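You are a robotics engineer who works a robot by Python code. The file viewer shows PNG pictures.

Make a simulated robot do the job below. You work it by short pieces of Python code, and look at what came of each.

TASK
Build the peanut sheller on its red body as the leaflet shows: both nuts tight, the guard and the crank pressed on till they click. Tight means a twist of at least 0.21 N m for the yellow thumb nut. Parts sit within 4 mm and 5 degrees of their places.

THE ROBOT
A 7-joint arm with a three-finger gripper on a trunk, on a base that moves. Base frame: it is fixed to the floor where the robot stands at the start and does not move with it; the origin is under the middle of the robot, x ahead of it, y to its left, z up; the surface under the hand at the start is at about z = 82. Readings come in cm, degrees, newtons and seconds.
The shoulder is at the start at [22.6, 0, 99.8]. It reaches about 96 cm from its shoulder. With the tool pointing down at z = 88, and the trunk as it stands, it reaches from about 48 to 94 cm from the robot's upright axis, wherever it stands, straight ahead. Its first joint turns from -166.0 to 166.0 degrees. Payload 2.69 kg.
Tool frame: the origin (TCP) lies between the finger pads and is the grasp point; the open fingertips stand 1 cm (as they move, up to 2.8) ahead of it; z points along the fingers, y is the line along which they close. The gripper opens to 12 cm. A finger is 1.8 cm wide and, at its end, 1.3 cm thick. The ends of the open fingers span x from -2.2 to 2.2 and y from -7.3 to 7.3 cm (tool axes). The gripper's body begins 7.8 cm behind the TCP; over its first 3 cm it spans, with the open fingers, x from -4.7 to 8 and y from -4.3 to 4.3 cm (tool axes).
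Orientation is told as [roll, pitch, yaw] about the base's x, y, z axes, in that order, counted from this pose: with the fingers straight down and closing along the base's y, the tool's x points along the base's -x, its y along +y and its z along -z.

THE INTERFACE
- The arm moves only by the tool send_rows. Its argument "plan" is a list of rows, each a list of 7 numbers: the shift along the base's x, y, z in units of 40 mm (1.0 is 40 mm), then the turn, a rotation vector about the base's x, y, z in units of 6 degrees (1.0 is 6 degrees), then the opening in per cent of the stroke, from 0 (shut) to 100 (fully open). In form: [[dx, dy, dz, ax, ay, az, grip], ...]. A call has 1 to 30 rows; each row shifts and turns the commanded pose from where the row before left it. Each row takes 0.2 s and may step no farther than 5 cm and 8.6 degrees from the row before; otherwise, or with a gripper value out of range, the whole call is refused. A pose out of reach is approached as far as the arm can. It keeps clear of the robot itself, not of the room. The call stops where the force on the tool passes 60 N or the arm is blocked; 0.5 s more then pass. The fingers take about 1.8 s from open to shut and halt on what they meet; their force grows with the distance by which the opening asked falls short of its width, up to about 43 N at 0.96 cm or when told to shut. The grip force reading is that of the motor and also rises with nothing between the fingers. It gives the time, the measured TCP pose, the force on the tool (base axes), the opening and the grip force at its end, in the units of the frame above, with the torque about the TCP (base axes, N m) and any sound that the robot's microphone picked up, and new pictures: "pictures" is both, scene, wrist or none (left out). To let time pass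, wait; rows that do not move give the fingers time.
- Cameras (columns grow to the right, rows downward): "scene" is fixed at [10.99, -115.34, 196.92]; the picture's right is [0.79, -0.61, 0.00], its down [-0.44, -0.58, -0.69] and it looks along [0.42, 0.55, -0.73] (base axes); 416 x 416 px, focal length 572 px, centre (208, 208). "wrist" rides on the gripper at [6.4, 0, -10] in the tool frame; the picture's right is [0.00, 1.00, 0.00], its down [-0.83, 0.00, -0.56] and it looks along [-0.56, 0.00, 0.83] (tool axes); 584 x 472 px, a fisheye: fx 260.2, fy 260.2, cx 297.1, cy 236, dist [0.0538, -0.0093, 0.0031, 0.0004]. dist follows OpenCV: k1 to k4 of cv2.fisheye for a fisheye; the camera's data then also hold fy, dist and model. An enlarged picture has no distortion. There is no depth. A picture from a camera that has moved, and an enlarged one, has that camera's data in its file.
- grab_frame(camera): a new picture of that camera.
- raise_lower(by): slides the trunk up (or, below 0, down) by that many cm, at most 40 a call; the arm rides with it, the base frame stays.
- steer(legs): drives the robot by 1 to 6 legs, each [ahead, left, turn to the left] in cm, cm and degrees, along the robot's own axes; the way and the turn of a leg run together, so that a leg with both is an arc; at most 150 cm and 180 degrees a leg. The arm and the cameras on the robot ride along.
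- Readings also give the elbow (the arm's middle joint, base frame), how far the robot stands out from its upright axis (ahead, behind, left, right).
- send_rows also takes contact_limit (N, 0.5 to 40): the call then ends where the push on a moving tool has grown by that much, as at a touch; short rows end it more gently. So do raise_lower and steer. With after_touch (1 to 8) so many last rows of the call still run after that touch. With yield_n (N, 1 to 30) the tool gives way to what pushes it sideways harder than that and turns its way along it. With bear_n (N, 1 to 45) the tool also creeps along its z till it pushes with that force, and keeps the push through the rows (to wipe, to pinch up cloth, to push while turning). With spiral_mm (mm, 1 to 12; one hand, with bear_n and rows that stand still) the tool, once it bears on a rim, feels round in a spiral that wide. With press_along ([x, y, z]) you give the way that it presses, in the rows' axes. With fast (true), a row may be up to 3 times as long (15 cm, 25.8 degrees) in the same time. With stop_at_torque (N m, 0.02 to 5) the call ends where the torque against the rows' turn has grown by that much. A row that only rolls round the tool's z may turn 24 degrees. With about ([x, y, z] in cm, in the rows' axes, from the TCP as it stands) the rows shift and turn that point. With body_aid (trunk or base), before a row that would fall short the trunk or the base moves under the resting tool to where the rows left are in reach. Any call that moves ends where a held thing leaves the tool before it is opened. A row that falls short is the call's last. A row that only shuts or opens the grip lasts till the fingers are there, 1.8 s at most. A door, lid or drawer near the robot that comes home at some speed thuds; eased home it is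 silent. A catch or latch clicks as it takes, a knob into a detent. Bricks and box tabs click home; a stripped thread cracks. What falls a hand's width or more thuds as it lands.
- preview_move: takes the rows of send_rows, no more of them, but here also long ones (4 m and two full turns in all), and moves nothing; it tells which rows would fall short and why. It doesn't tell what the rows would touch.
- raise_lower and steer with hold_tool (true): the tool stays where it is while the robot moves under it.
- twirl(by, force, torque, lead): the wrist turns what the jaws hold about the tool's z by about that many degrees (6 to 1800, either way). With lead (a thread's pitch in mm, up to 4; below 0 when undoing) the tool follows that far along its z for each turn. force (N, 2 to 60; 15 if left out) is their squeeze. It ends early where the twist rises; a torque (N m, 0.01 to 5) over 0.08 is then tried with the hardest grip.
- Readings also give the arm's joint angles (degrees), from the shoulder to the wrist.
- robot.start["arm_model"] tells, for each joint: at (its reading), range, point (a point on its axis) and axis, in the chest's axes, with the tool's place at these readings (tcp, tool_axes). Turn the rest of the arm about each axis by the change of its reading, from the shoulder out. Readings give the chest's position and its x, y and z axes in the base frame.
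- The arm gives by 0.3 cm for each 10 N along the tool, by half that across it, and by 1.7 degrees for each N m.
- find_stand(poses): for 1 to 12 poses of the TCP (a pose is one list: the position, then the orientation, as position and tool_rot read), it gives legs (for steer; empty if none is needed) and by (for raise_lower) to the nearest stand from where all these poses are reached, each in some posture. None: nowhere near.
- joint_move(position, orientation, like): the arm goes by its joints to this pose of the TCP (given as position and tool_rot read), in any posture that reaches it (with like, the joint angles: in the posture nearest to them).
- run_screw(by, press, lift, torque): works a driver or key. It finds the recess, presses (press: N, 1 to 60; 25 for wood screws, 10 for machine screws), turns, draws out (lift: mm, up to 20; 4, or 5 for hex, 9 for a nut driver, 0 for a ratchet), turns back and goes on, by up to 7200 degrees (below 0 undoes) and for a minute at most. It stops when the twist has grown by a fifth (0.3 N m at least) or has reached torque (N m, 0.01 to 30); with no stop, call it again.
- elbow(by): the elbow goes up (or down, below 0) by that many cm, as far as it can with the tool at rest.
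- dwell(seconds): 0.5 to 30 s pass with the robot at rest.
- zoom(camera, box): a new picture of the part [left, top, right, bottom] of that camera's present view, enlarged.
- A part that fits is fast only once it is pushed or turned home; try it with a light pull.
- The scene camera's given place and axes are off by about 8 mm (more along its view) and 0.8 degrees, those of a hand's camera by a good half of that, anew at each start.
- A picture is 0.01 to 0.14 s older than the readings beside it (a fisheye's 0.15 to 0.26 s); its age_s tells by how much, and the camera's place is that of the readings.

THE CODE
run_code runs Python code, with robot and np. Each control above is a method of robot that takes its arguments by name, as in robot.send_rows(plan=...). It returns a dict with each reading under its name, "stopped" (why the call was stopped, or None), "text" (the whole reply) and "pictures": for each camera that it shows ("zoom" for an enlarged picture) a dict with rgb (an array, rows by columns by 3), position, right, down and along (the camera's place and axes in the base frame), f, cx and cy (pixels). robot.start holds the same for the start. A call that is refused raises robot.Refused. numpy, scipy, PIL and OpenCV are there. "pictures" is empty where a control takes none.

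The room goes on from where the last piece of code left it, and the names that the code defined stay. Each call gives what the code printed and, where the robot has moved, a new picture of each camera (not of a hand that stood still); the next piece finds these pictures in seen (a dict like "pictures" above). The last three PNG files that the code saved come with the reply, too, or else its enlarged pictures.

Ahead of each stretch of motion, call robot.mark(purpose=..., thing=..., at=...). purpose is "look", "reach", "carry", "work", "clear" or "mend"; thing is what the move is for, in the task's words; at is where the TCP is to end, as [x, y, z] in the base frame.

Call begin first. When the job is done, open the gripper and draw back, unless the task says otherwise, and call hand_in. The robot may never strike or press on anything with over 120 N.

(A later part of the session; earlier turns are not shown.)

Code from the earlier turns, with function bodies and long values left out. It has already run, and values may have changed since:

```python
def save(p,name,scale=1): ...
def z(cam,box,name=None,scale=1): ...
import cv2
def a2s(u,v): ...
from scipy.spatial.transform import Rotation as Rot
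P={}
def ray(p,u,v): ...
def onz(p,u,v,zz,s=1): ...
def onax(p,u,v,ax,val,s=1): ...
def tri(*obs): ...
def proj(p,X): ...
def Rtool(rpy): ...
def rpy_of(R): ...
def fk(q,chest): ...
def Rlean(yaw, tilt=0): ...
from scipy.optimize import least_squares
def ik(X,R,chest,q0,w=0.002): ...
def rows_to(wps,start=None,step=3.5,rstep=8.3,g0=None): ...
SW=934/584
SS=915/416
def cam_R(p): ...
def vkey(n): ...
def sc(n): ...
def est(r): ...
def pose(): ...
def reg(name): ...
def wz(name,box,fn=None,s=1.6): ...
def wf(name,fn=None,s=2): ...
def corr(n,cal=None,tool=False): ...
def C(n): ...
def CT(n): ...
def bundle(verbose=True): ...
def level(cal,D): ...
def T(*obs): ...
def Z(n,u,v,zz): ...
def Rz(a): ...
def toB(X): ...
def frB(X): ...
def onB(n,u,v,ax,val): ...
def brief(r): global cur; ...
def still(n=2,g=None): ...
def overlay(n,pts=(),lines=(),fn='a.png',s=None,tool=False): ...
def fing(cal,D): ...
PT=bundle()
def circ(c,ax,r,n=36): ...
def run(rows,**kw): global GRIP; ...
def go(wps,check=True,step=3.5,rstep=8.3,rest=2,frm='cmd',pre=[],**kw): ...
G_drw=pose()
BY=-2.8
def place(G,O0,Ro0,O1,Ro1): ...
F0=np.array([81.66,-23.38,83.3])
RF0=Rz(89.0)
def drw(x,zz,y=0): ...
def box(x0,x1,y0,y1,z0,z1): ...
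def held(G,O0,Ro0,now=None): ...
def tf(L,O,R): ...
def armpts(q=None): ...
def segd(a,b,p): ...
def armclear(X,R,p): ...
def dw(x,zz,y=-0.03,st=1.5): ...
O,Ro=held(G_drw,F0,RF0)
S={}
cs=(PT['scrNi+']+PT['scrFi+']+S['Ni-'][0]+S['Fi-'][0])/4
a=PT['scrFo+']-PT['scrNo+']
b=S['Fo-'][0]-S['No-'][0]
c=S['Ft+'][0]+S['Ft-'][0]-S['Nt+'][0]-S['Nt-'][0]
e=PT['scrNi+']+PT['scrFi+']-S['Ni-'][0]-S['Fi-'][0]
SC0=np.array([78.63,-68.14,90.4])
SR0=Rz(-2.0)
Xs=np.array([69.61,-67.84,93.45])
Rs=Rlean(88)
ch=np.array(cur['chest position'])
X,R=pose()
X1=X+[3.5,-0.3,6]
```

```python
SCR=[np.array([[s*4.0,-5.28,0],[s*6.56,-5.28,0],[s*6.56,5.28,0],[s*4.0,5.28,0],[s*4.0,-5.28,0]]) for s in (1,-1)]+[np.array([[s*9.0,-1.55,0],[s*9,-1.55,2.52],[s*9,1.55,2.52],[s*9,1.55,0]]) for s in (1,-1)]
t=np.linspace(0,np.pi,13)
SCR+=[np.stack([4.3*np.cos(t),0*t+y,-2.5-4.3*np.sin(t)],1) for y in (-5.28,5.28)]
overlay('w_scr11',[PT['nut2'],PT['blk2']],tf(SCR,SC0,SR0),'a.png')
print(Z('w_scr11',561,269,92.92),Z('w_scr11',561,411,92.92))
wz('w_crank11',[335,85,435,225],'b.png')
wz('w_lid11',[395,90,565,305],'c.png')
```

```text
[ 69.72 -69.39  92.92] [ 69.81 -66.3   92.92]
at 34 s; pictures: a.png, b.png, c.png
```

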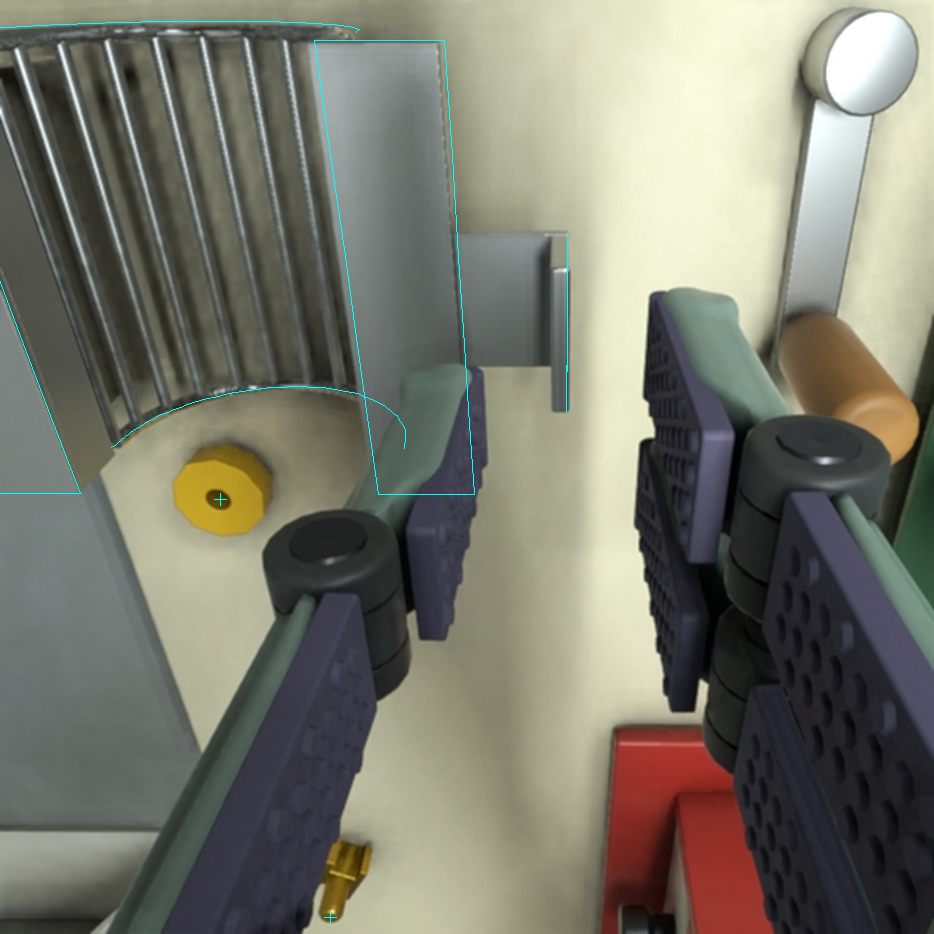

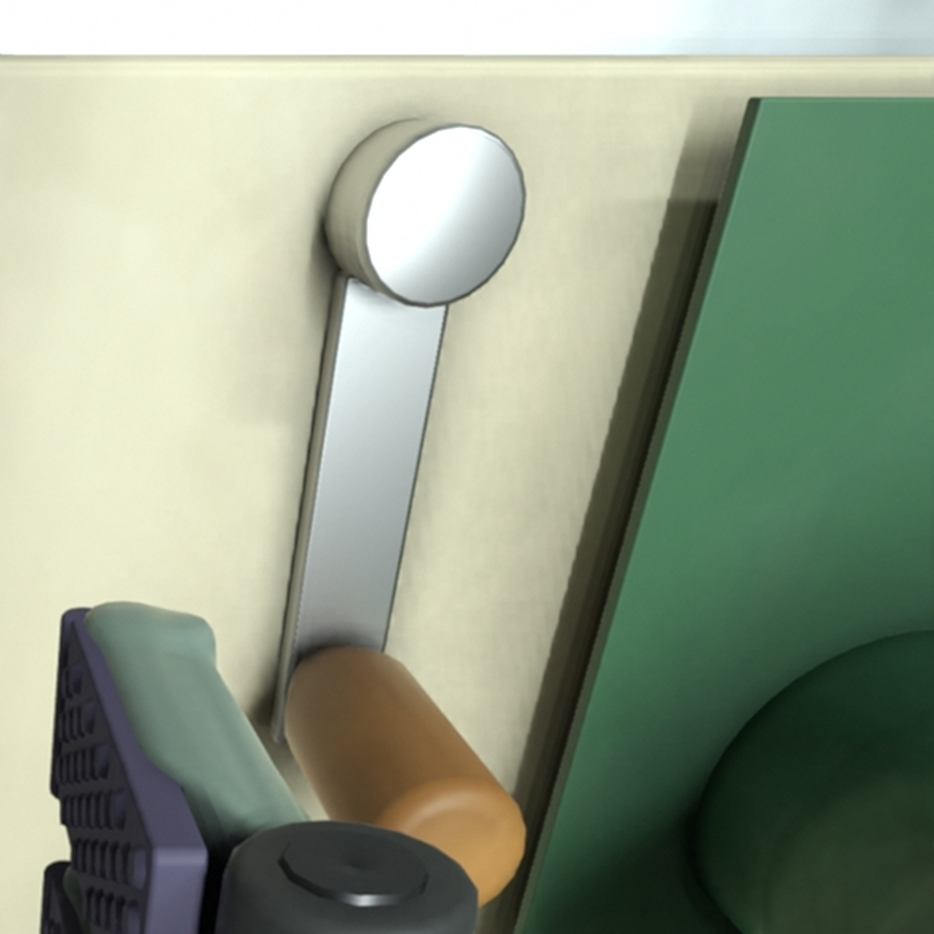

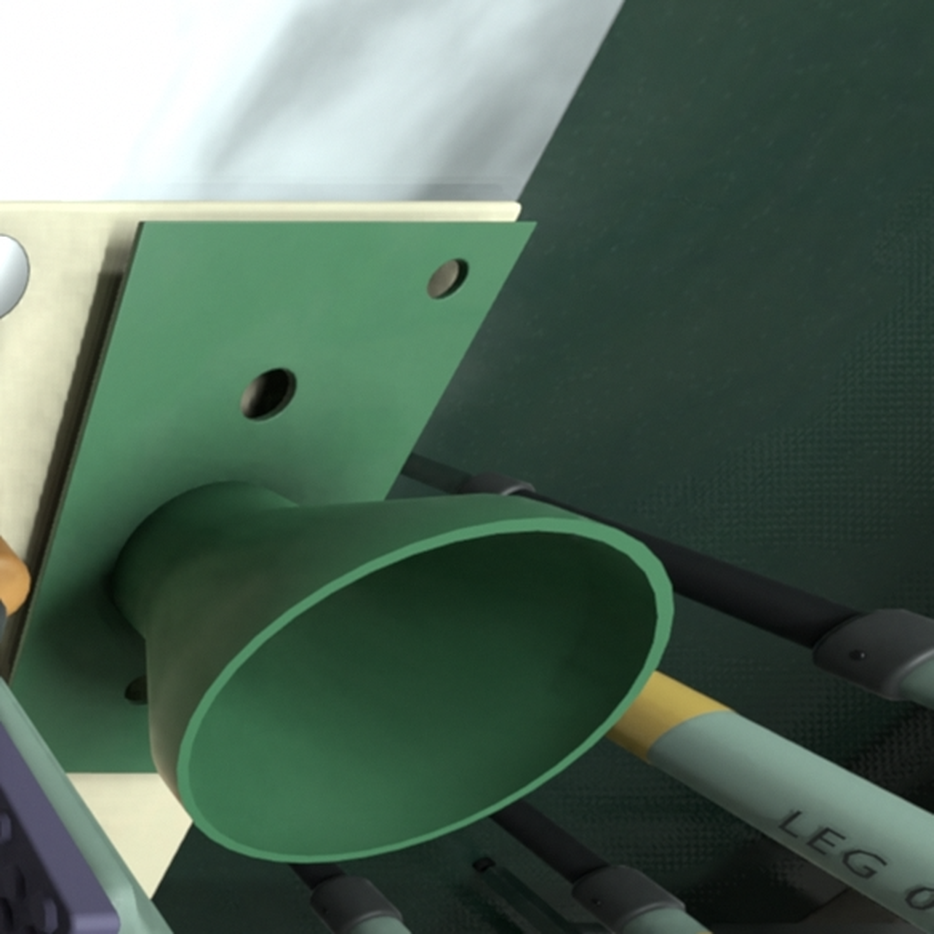

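```python
Xs=np.array([69.72,-67.85,93.4]);SC0=np.array([78.72,-68.15,90.4])
go([(Xs+[0,0,1.5],Rs,17,2),(Xs,Rs,14,1)],frm='meas',contact_limit=6,rest=1)
```

```text
t 36.1 stop None X [ 69.62 -67.81  93.41] rpy [-0.2  0.  88. ] F [0.1, -0.2, 0.3] None T [0.01, 0.04, -0.02] open 1.71 0.0 q [-3.6, 106.3, 82.9, 81.7, 74.9, 99.0, 11.7] elb [59.97, -33.52, 110.44]
  meas-cmd [ 0.01 -0.06  0.05] [ 0.   0.  -0.1]
at 36 s; pictures: scene, wrist
```

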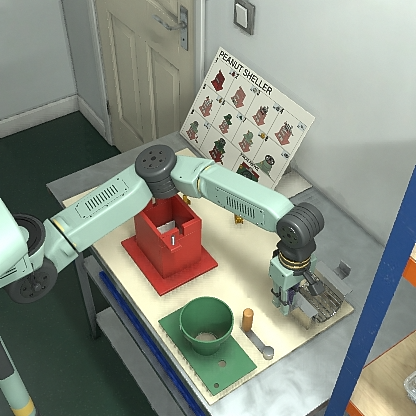

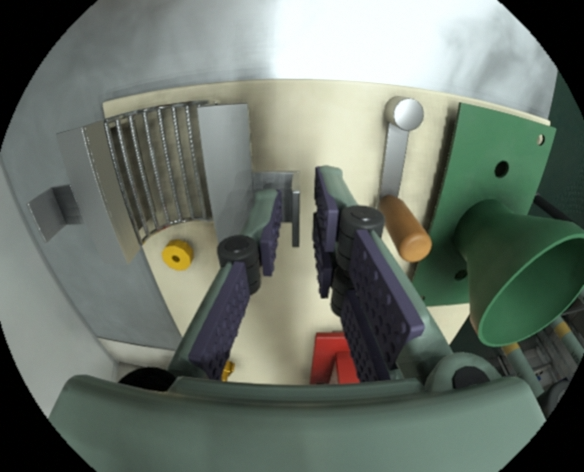

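```python
run(still(1,0)+still(2,0))
G_scr=pose()
wz('w_scr12',[20,90,330,290])
def scr(x,y,zz): return place(G_scr,SC0,SR0,frB([x,y,zz]),Rz(BY))
robot.mark(purpose='carry',thing='screen',at=list(map(float,scr(0,0,99.75)[0])))
X=G_scr[0]
wps=[(X+[0,0,2],None,0,1),(X+[0,0.5,8.5],None,0,2.5),(*scr(13,-20,106),0,3),(*scr(5,-5,108.3),0,3),(*scr(0,0,107.6),0,2)]
go(wps,rest=3)
wz('w_scr13',[20,90,330,290],'a.png')
O,Ro=held(G_scr,SC0,SR0);print(toB(O))
overlay('w_scr13',[],tf(SCR,O,Ro),'a.png')
P['s_13']=z('scene',[110,130,230,270],'b.png',2.2)
overlay('s_13',[],tf(SCR,O,Ro),'b.png')
```

```text
t 37.5 stop None X [ 69.61 -67.81  93.39] rpy [-0.2  0.  88. ] F [0.0, 0.4, -0.2] [0.58, 0.19, -0.12] T [-0.04, -0.01, 0.06] open 0.43 41.4 q [-3.6, 106.3, 82.9, 81.8, 74.9, 99.0, 11.7] elb [59.97, -33.52, 110.44]
  meas-cmd [ 0.   -0.07  0.03] [ 0.   0.  -0.1]
t 42.6 stop None X [ 50.76 -35.16 110.62] rpy [-0.1  0.3 87.4] F [-0.6, -0.3, -5.3] [-0.34, 0.31, -4.11] T [0.05, 0.39, 0.0] open 0.43 41.2 q [-62.3, 112.2, 39.9, 119.5, 41.3, 115.3, 13.2] elb [42.63, -4.54, 116.0]
  meas-cmd [-0.07 -0.15  0.03] [-0.2  0.1  0.2]
[ -0.07  -0.13 107.62]
at 43 s; pictures: scene, wrist, a.png, b.png
```

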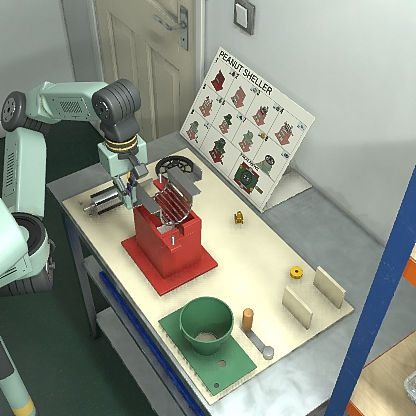

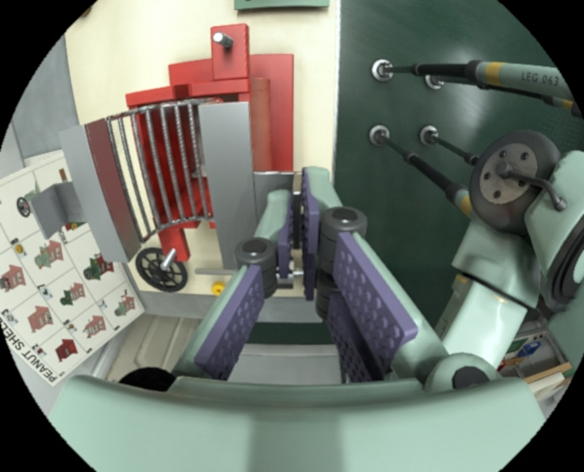

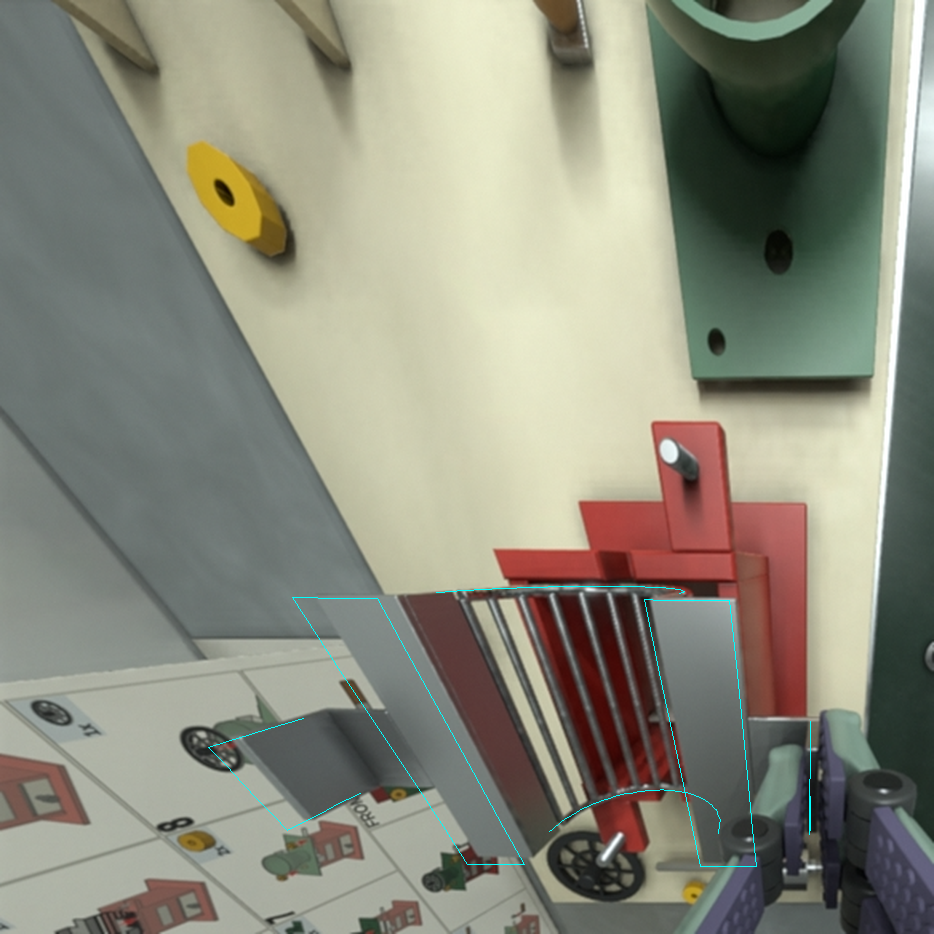

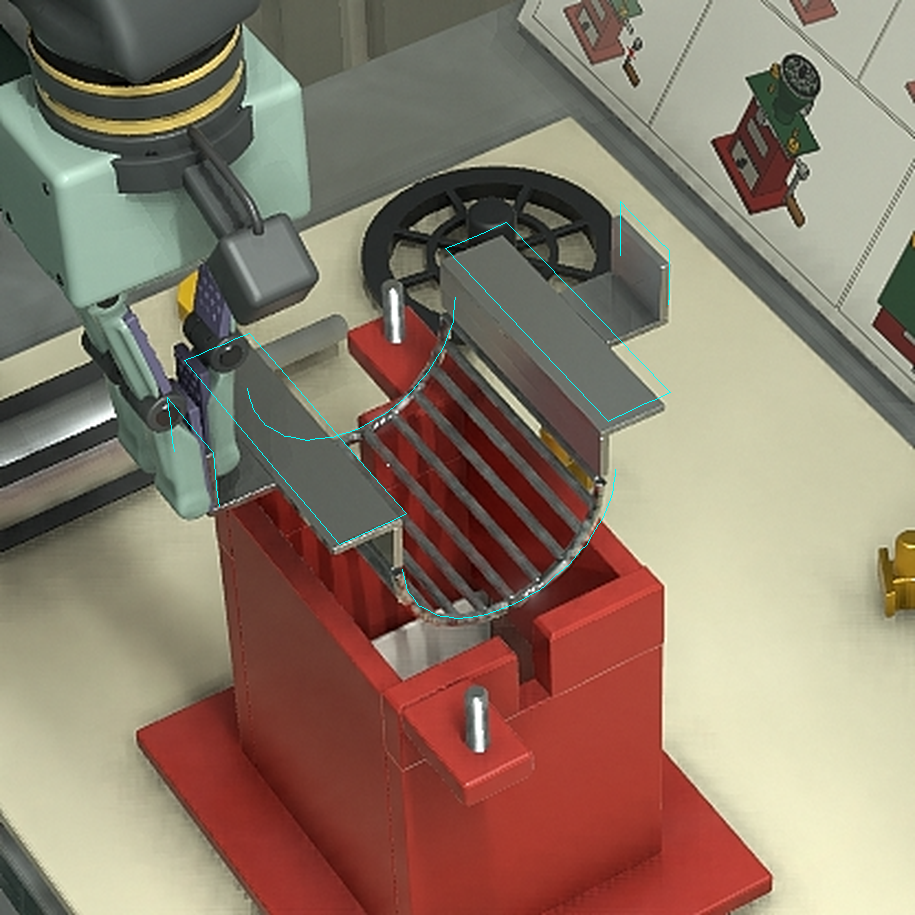

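```python
def fitpose(obs,O,Ro,prior=None):
    cs={o[0]:C(o[0]) for o in obs}
    def f(x):
        R=Rot.from_rotvec(np.radians(x[3:])).as_matrix()@Ro
        r=np.concatenate([(proj(cs[n],R@np.array(m,float)+O+x[:3])[0]*sc(n)-[u,v])/(1.5 if n[0]=='w' else 2) for n,u,v,m in obs])
        return r if prior is None else np.r_[r,x/np.array(prior)]
    s=least_squares(f,np.zeros(6));print('fit',s.x.round(2),'rms',np.sqrt(np.mean(s.fun**2)).round(2))
    return O+s.x[:3],Rot.from_rotvec(np.radians(s.x[3:])).as_matrix()@Ro
ob=[('w_scr13',322,596,[6.56,-5.28,0]),('w_scr13',399,595,[4,-5.28,0]),('w_scr13',648,600,[-4,-5.28,0]),('w_scr13',735,600,[-6.56,-5.28,0]),('w_scr13',530,860,[4,5.28,0]),('w_scr13',238,736,[9.1,-1.55,2.52]),('w_scr13',306,821,[9.1,1.55,2.52]),
('s_13',664,406,[6.56,-5.28,0]),('s_13',604,431,[4,-5.28,0]),('s_13',502,235,[6.56,5.28,0]),('s_13',441,260,[4,5.28,0]),('s_13',403,516,[-4,-5.28,0]),('s_13',334,550,[-6.56,-5.28,0])]
O2,Ro2=fitpose(ob,O,Ro)
print(toB(O2),Rot.from_matrix(Rz(-BY)@Ro2).as_rotvec(degrees=True))
print('stud',toB(Z('w_scr13',670,452,102.53)),toB(Z('w_scr13',606,861,102.53)),'wall corners',toB(Z('w_scr13',495,549,99.75)),toB(Z('w_scr13',734,552,99.75)))
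print(toB(Z('s_13',477,695,102.53)),toB(Z('s_13',392,288,102.53)))
```

```text
fit [-0.18 -0.   -0.21  1.09  2.95  0.08] rms 0.94
[ -0.24  -0.14 107.41] [0.71 3.07 0.3 ]
stud [ -4.02  -9.6  102.53] [  3.72   9.29 102.53] wall corners [ 5.35 -6.79 99.75] [-5.48 -6.77 99.75]
[ -4.06  -9.61 102.53] [  3.88   9.32 102.53]
at 43 s; pictures: none, as the robot has not moved
```

```python
P['s_b14']=z('scene',[115,170,225,280])
def shift(a,b,bx):
    x0,y0,x1,y1=bx
    A=cv2.cvtColor(a['rgb'],cv2.COLOR_RGB2GRAY).astype(np.float32)[y0:y1,x0:x1];B=cv2.cvtColor(b['rgb'],cv2.COLOR_RGB2GRAY).astype(np.float32)[y0:y1,x0:x1]
    M=np.eye(2,3,dtype=np.float32)
    cc,M=cv2.findTransformECC(A,B,M,cv2.MOTION_TRANSLATION,(3,200,1e-6),None,3);return round(cc,3),M[:,2]
for bx in ([190,235,265,325],[330,320,410,400],[10,235,90,320]): print(shift(P['s_body'],P['s_b14'],bx))
print(proj(C('s_body'),PT['studM'])*SS,proj(C('s_body'),PT['studP'])*SS, proj(C('s_13'),PT['studM'])*SS,proj(C('s_13'),PT['studP'])*SS)
save(P['s_b14'],'a.png',2.2)
wz('w_body13',[110,10,310,130],'b.png')
```

```text
(0.996, array([0.03, 0.  ], dtype=float32))
(1.0, array([-0.01, -0.02], dtype=float32))
(0.983, array([ 0.06, -0.61], dtype=float32))
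[[482.12 548.  ]] [[374.28  29.05]] [[476.83 692.08]] [[392.09 284.33]]
at 43 s; pictures: a.png, b.png
```

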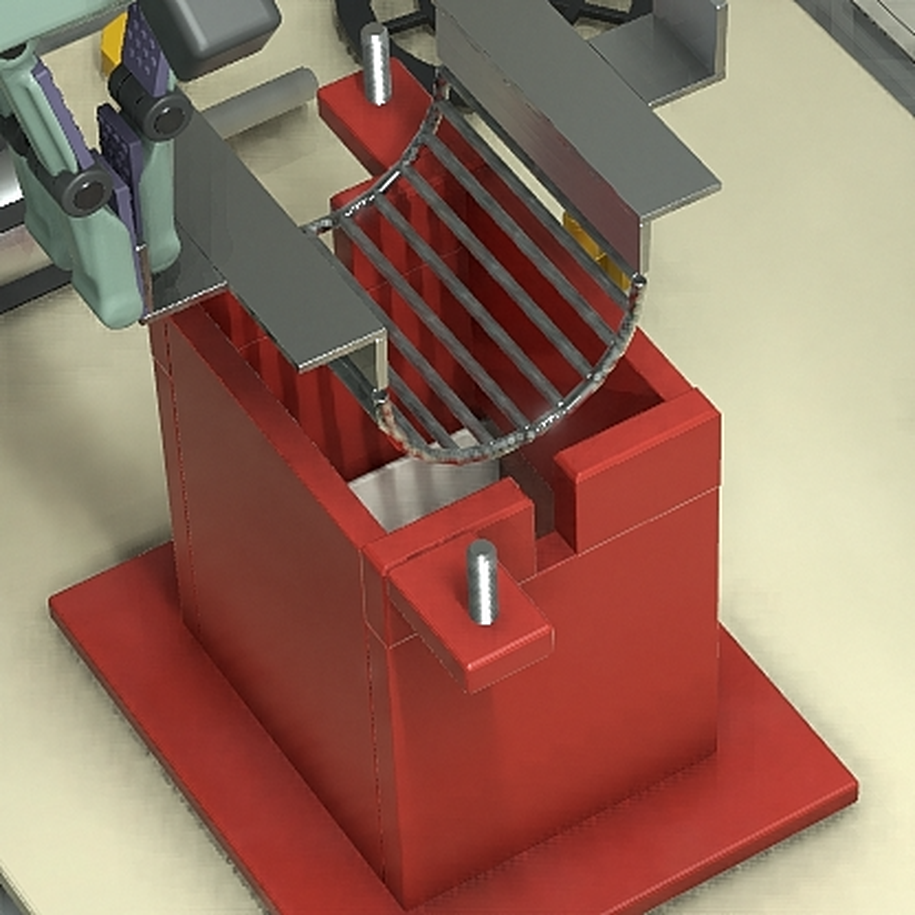

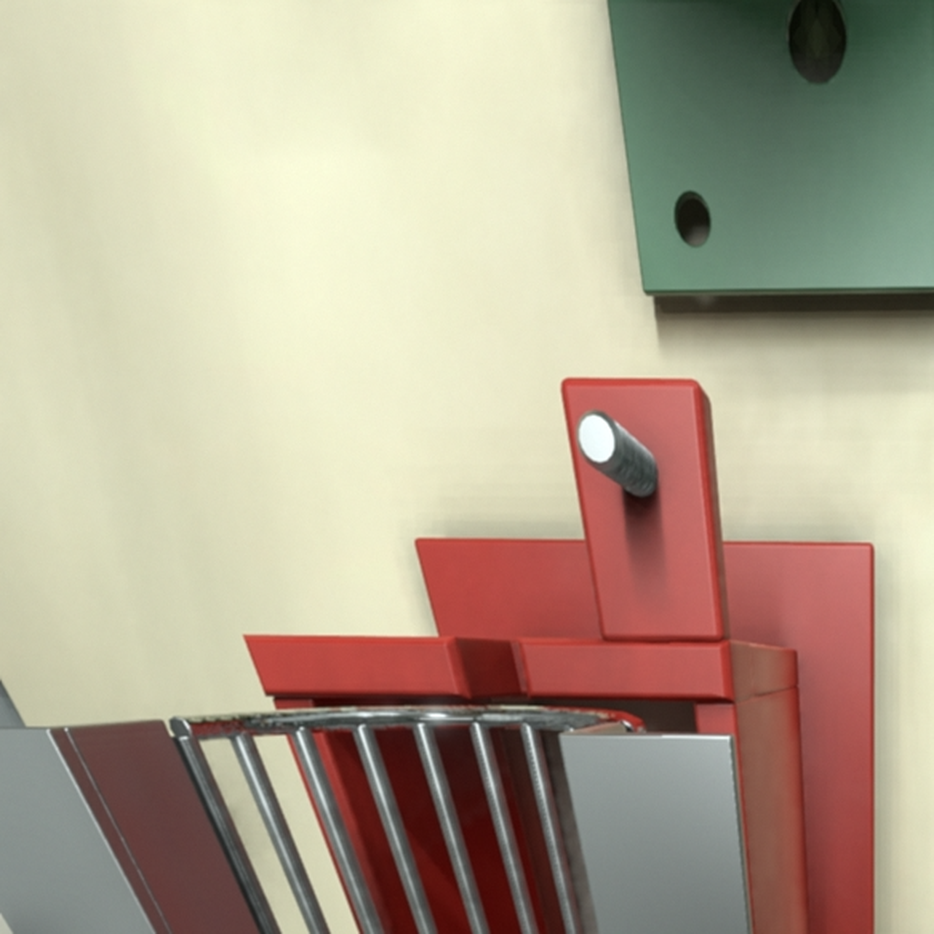

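```python
G2=pose()
def scr(x,y,zz): return place(G2,O2,Ro2,frB([x,y,zz]),Rz(BY))
r=go([(*scr(-0.04,-0.07,105.8),0,1.0),(*scr(-0.04,-0.07,100.5),0,1.5),(*scr(-0.04,-0.07,99.2),0,0.35)],frm='meas',contact_limit=4)
print(toB(held(G2,O2,Ro2)[0]))
wz('w_scr15',[20,60,330,290],'a.png')
P['s_15']=z('scene',[115,170,225,280],'b.png',2.2)
```

```text
t 46.7 stop stopped in row 10: the force on the tool changed by as much as was asked; the commanded pose now lies on the row's line, as far along as the tool got X [ 50.84 -35.03 102.84] rpy [-3.1  0.7 86.7] F [-0.6, -0.3, -3.3] None T [0.07, 0.4, -0.02] open 0.43 41.7 q [-67.4, 107.4, 45.0, 132.2, 48.0, 105.9, 14.8] elb [41.2, -2.01, 113.2]
  > stopped in row 10: the force on the tool changed by as much as was asked; the commanded pose now lies on the row's line, as far along as the tool got
  meas-cmd [-0.05 -0.17  0.95] [ 0.   0.2 -0.1]
[ -0.02  -0.13 100.11]
at 47 s; pictures: scene, wrist, a.png, b.png
```

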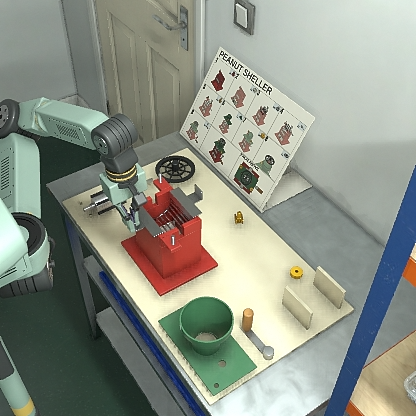

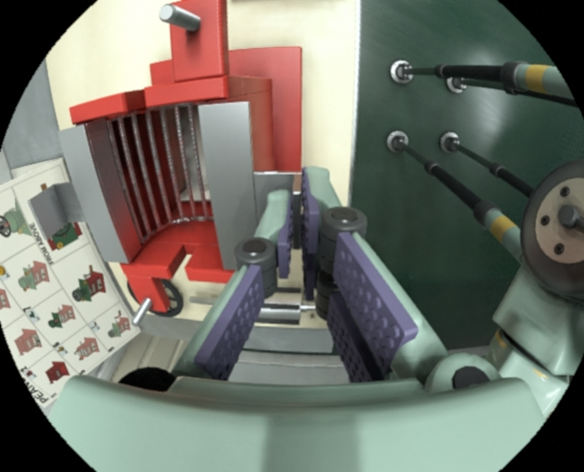

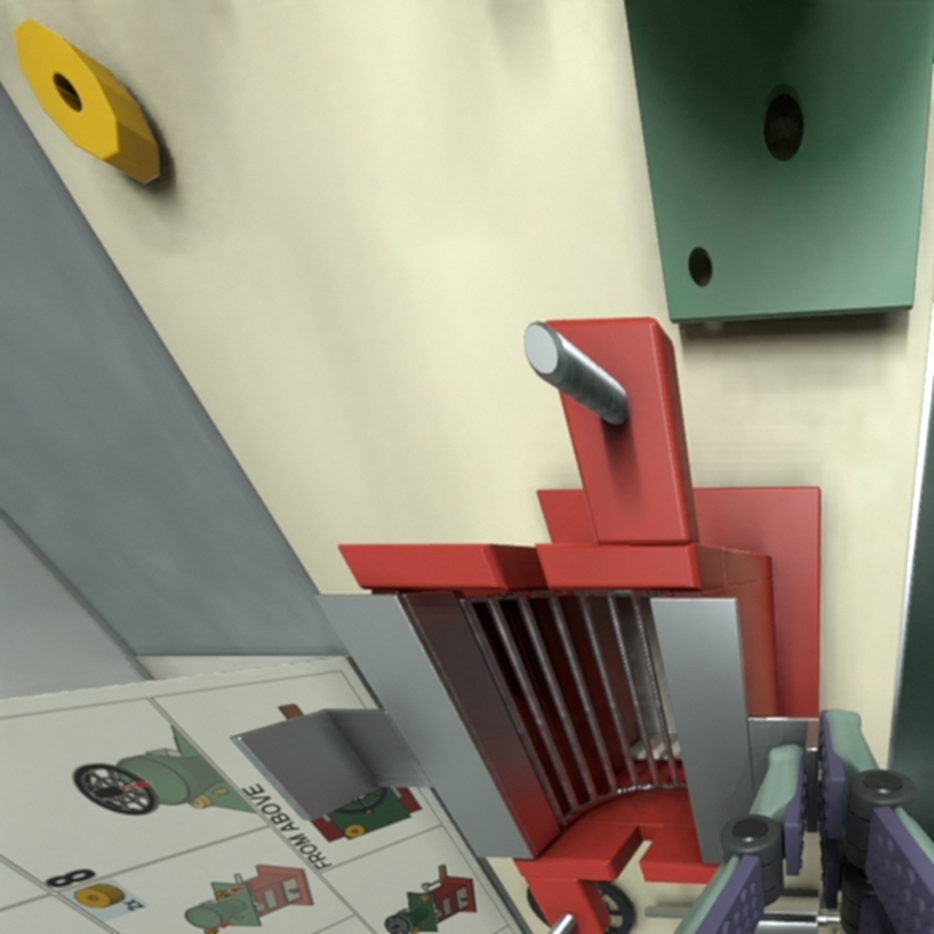

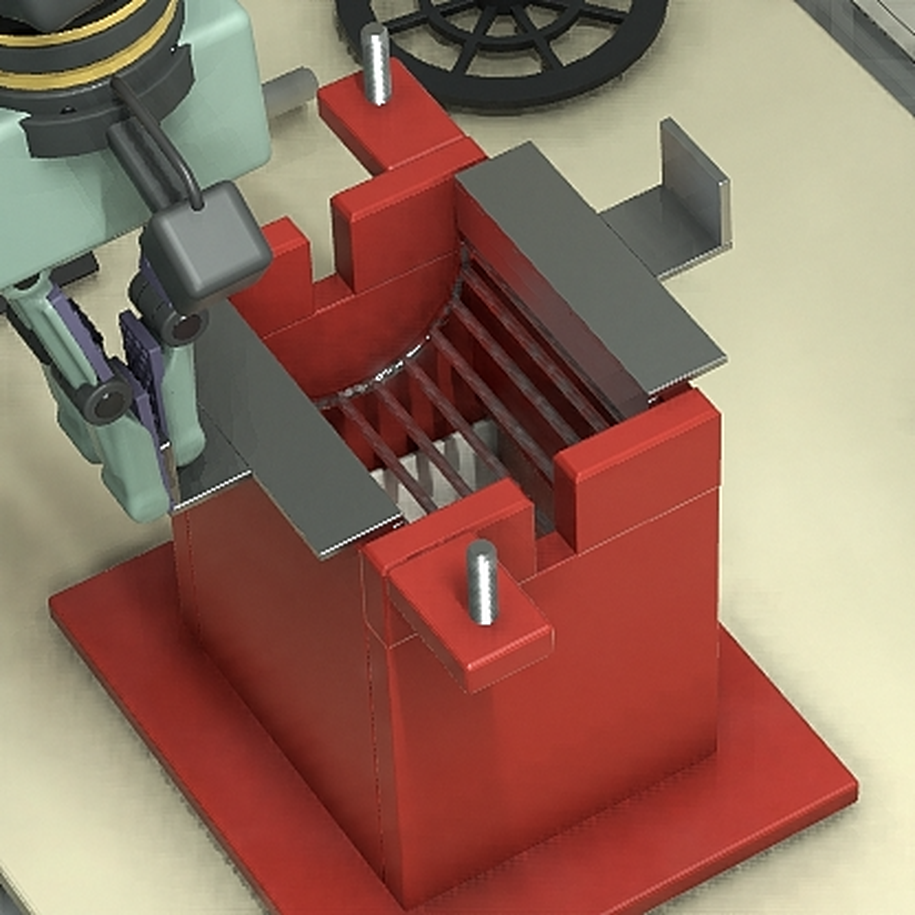

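```python
ob=[('w_scr15',318,595,[6.56,-5.28,0]),('w_scr15',398,595,[4,-5.28,0]),('w_scr15',652,599,[-4,-5.28,0]),('w_scr15',738,599,[-6.56,-5.28,0]),('w_scr15',521,857,[4,5.28,0]),('w_scr15',232,737,[9.1,-1.55,2.52]),('w_scr15',302,819,[9.1,1.55,2.52]),
('s_15',727,357,[6.56,-5.28,0]),('s_15',648,393,[4,-5.28,0]),('s_15',529,141,[6.56,5.28,0]),('s_15',455,174,[4,5.28,0]),('s_15',401,516,[-4,-5.28,0]),('s_15',321,555,[-6.56,-5.28,0])]
O3,Ro3=fitpose(ob,*held(G2,O2,Ro2));print(toB(O3),Rot.from_matrix(Rz(-BY)@Ro3).as_rotvec(degrees=True))
X,R=pose()
r=go([(X+[0,0.08,-0.6],R,0,0.12)],frm='meas',contact_limit=7,rest=3)
print(toB(held(G2,O2,Ro2)[0]))
```

```text
fit [-0.02 -0.02  0.03  0.08 -0.75 -0.31] rms 1.58
[ -0.04  -0.15 100.14] [ 0.4  -0.66 -0.61]
t 48.4 stop stopped in row 6: the force on the tool changed by as much as was asked; the commanded pose now lies on the row's line, as far along as the tool got X [ 50.89 -34.97 102.79] rpy [-3.3  0.2 86.8] F [-0.3, 0.0, -2.5] None T [0.18, 0.33, 0.02] open 0.43 40.9 q [-67.4, 107.5, 45.1, 132.3, 48.3, 106.1, 14.8] elb [41.12, -2.05, 113.12]
  > stopped in row 6: the force on the tool changed by as much as was asked; the commanded pose now lies on the row's line, as far along as the tool got
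  meas-cmd [ 0.05 -0.02  0.55] [ 0.5 -0.2  0. ]
[  0.04  -0.03 100.07]
at 48 s; pictures: scene, wrist
```

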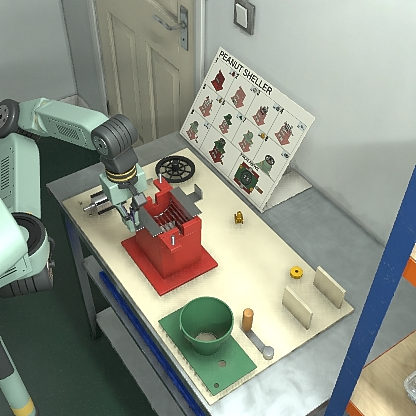

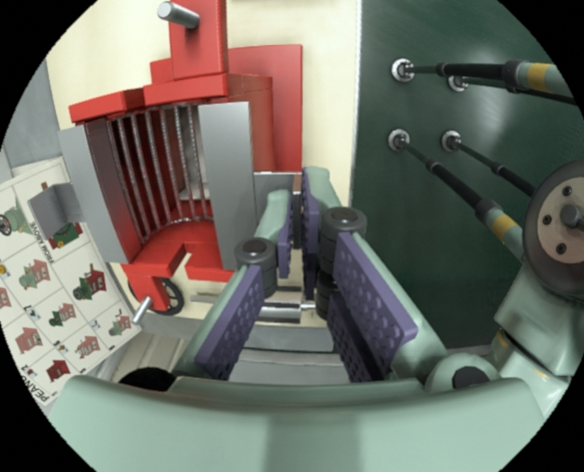

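```python
wz('w_a16',[170,60,280,150],'a.png')
wz('w_b16',[90,210,260,300],'b.png')
P['s_16']=z('scene',[150,182,205,252],'c.png',2.2)
```

```text
at 48 s; pictures: a.png, b.png, c.png
```

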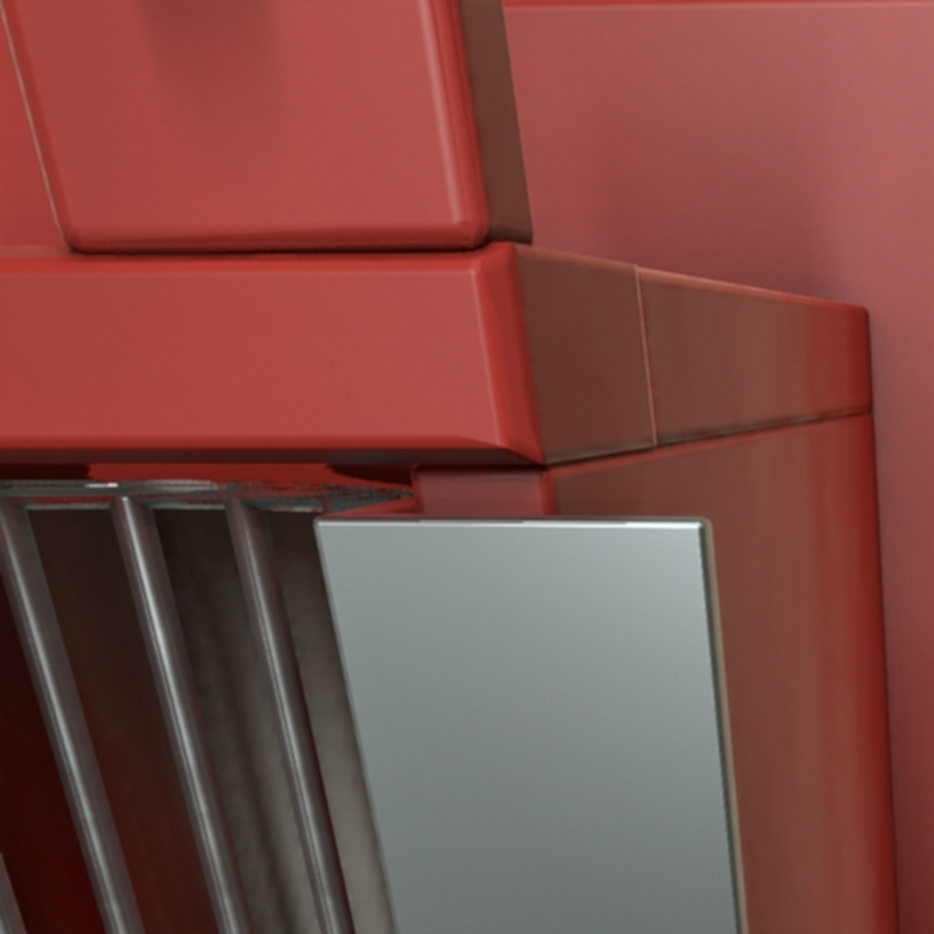

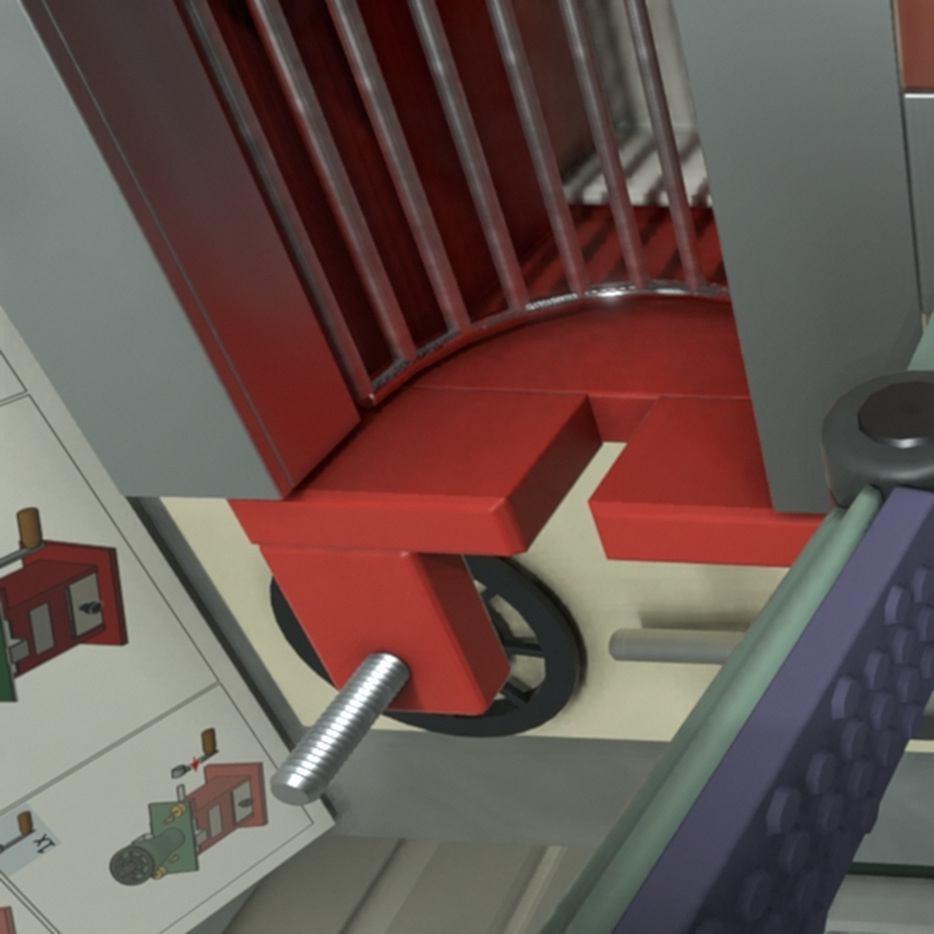

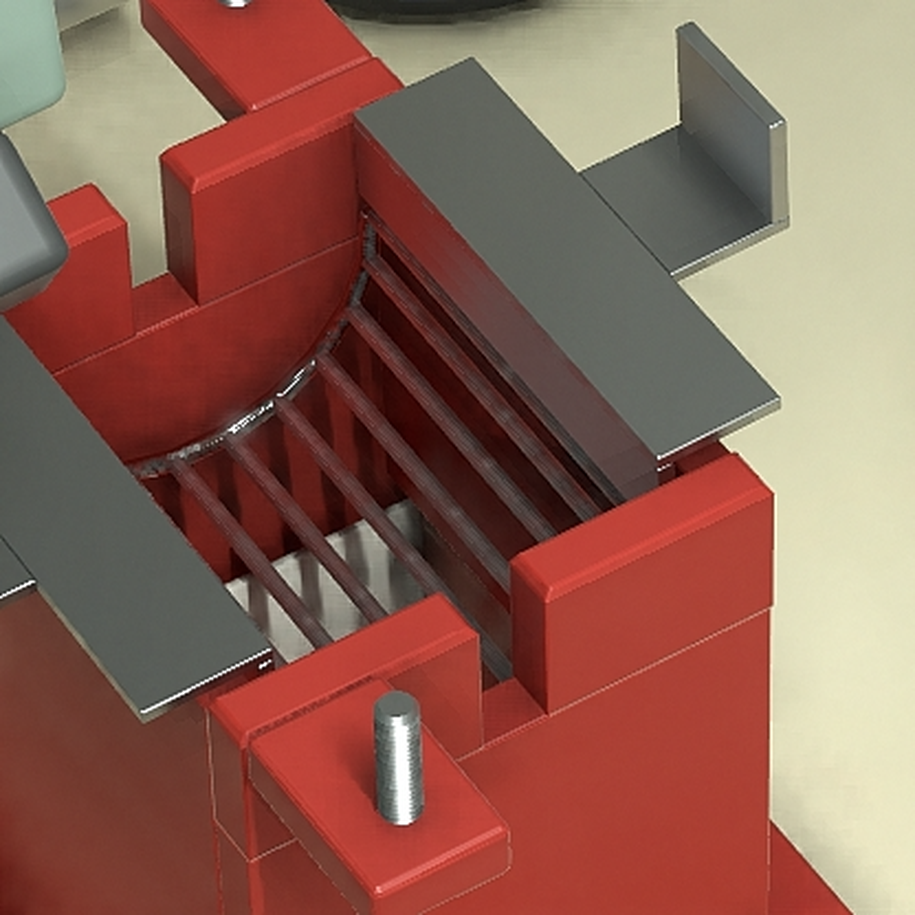

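```python
for zf,zw in ((100.05,99.7),):
    print('flange -y end',toB(Z('w_a16',314,519,zf)),toB(Z('w_a16',705,520,zf)))
    print('wall inner',toB(Z('w_a16',300,462,zw)),toB(Z('w_a16',545,465,zw)),'wall outer',toB(Z('w_a16',513,244,zw)),'seam',toB(Z('w_a16',654,445,96.55)),toB(Z('w_a16',636,266,96.55)))
    print('back wall top inner',toB(Z('w_a16',412,467,99.5)))
    print('flange +y end',toB(Z('w_b16',283,498,zf)),toB(Z('w_b16',121,495,zf)),toB(Z('w_b16',773,511,zf)))
    print('wall+ inner',toB(Z('w_b16',503,497,zw)),toB(Z('w_b16',590,499,zw)),'seam',toB(Z('w_b16',587,394,96.55)),toB(Z('w_b16',660,396,96.55)),'stud',toB(Z('w_b16',292,790,102.53)))
def TB(*o):
    X,e=T(*o);return toB(X),e
print('far fl inner +y',TB(('w_b16',283,498),('s_16',355,112)))
print('far fl outer +y',TB(('w_b16',121,495),('s_16',471,58)))
print('near fl inner -y',TB(('w_a16',314,519),('s_16',272,649)))
print('near fl outer -y',TB(('w_a16',703,521),('s_16',140,709)))
print('slot corner',TB(('w_b16',587,394),('s_16',199,304)),TB(('w_b16',660,396),('s_16',133,336)))
print('wall top corner',TB(('w_b16',494,508),('s_16',194,181)))
print('near wall top',TB(('w_a16',490,446),('s_16',219,697)),TB(('w_a16',474,268),('s_16',245,733)))
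```

```text
flange -y end [ -3.99  -5.32 100.05] [ -6.61  -5.32 100.05]
wall inner [-3.82 -5.63 99.7 ] [-5.48 -5.61 99.7 ] wall outer [-5.48 -6.8  99.7 ] seam [-5.41 -5.61 96.55] [-5.43 -6.81 96.55]
back wall top inner [-4.5  -5.59 99.5 ]
flange +y end [  4.14   5.21 100.05] [  6.91   5.28 100.05] [ -3.88   5.08 100.05]
wall+ inner [ 0.72  5.31 99.7 ] [-0.73  5.29 99.7 ] seam [ 0.8   5.48 96.55] [-0.6   5.47 96.55] stud [  3.97   9.25 102.53]
far fl inner +y (array([  4.01,   5.13, 100.2 ]), [0.04, 0.04])
far fl outer +y (array([  6.46,   5.  , 100.42]), [0.04, 0.04])
near fl inner -y (array([ -4.05,  -5.33, 100.09]), [0.04, 0.04])
near fl outer -y (array([ -6.66,  -5.32, 100.13]), [0.04, 0.04])
slot corner (array([ 0.41,  5.04, 97.2 ]), [0.04, 0.04]) (array([-1.16,  4.74, 97.54]), [0.0, 0.0])
wall top corner (array([  0.61,   5.22, 100.15]), [0.05, 0.05])
near wall top (array([ -5.32,  -5.73, 100.03]), [0.07, 0.07]) (array([ -5.36,  -6.66, 100.01]), [0.06, 0.06])
at 48 s; pictures: none, as the robot has not moved
```

```python
robot.mark(purpose='clear',thing='screen',at=list(map(float,pose()[0]+[0,0,5])))
run(still(1,16)+still(2,16))
P['s_17']=z('scene',[150,182,205,252],'c.png',2.2)
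wz('w_a17',[170,60,280,150],'a.png')
wz('w_b17',[90,210,260,300],'b.png')
```

```text
t 49.3 stop None X [ 50.86 -34.98 102.81] rpy [-3.5  1.  86.8] F [-0.3, -0.2, -0.1] [0.2, 0.05, -0.16] T [-0.02, 0.03, -0.01] open 1.91 0.1 q [-67.7, 107.0, 44.8, 132.4, 48.3, 105.8, 14.9] elb [40.46, -2.0, 113.2]
  meas-cmd [-0.03 -0.01  0.02] [-0.8 -0.2  0. ]
at 49 s; pictures: scene, wrist, c.png, a.png, b.png
```

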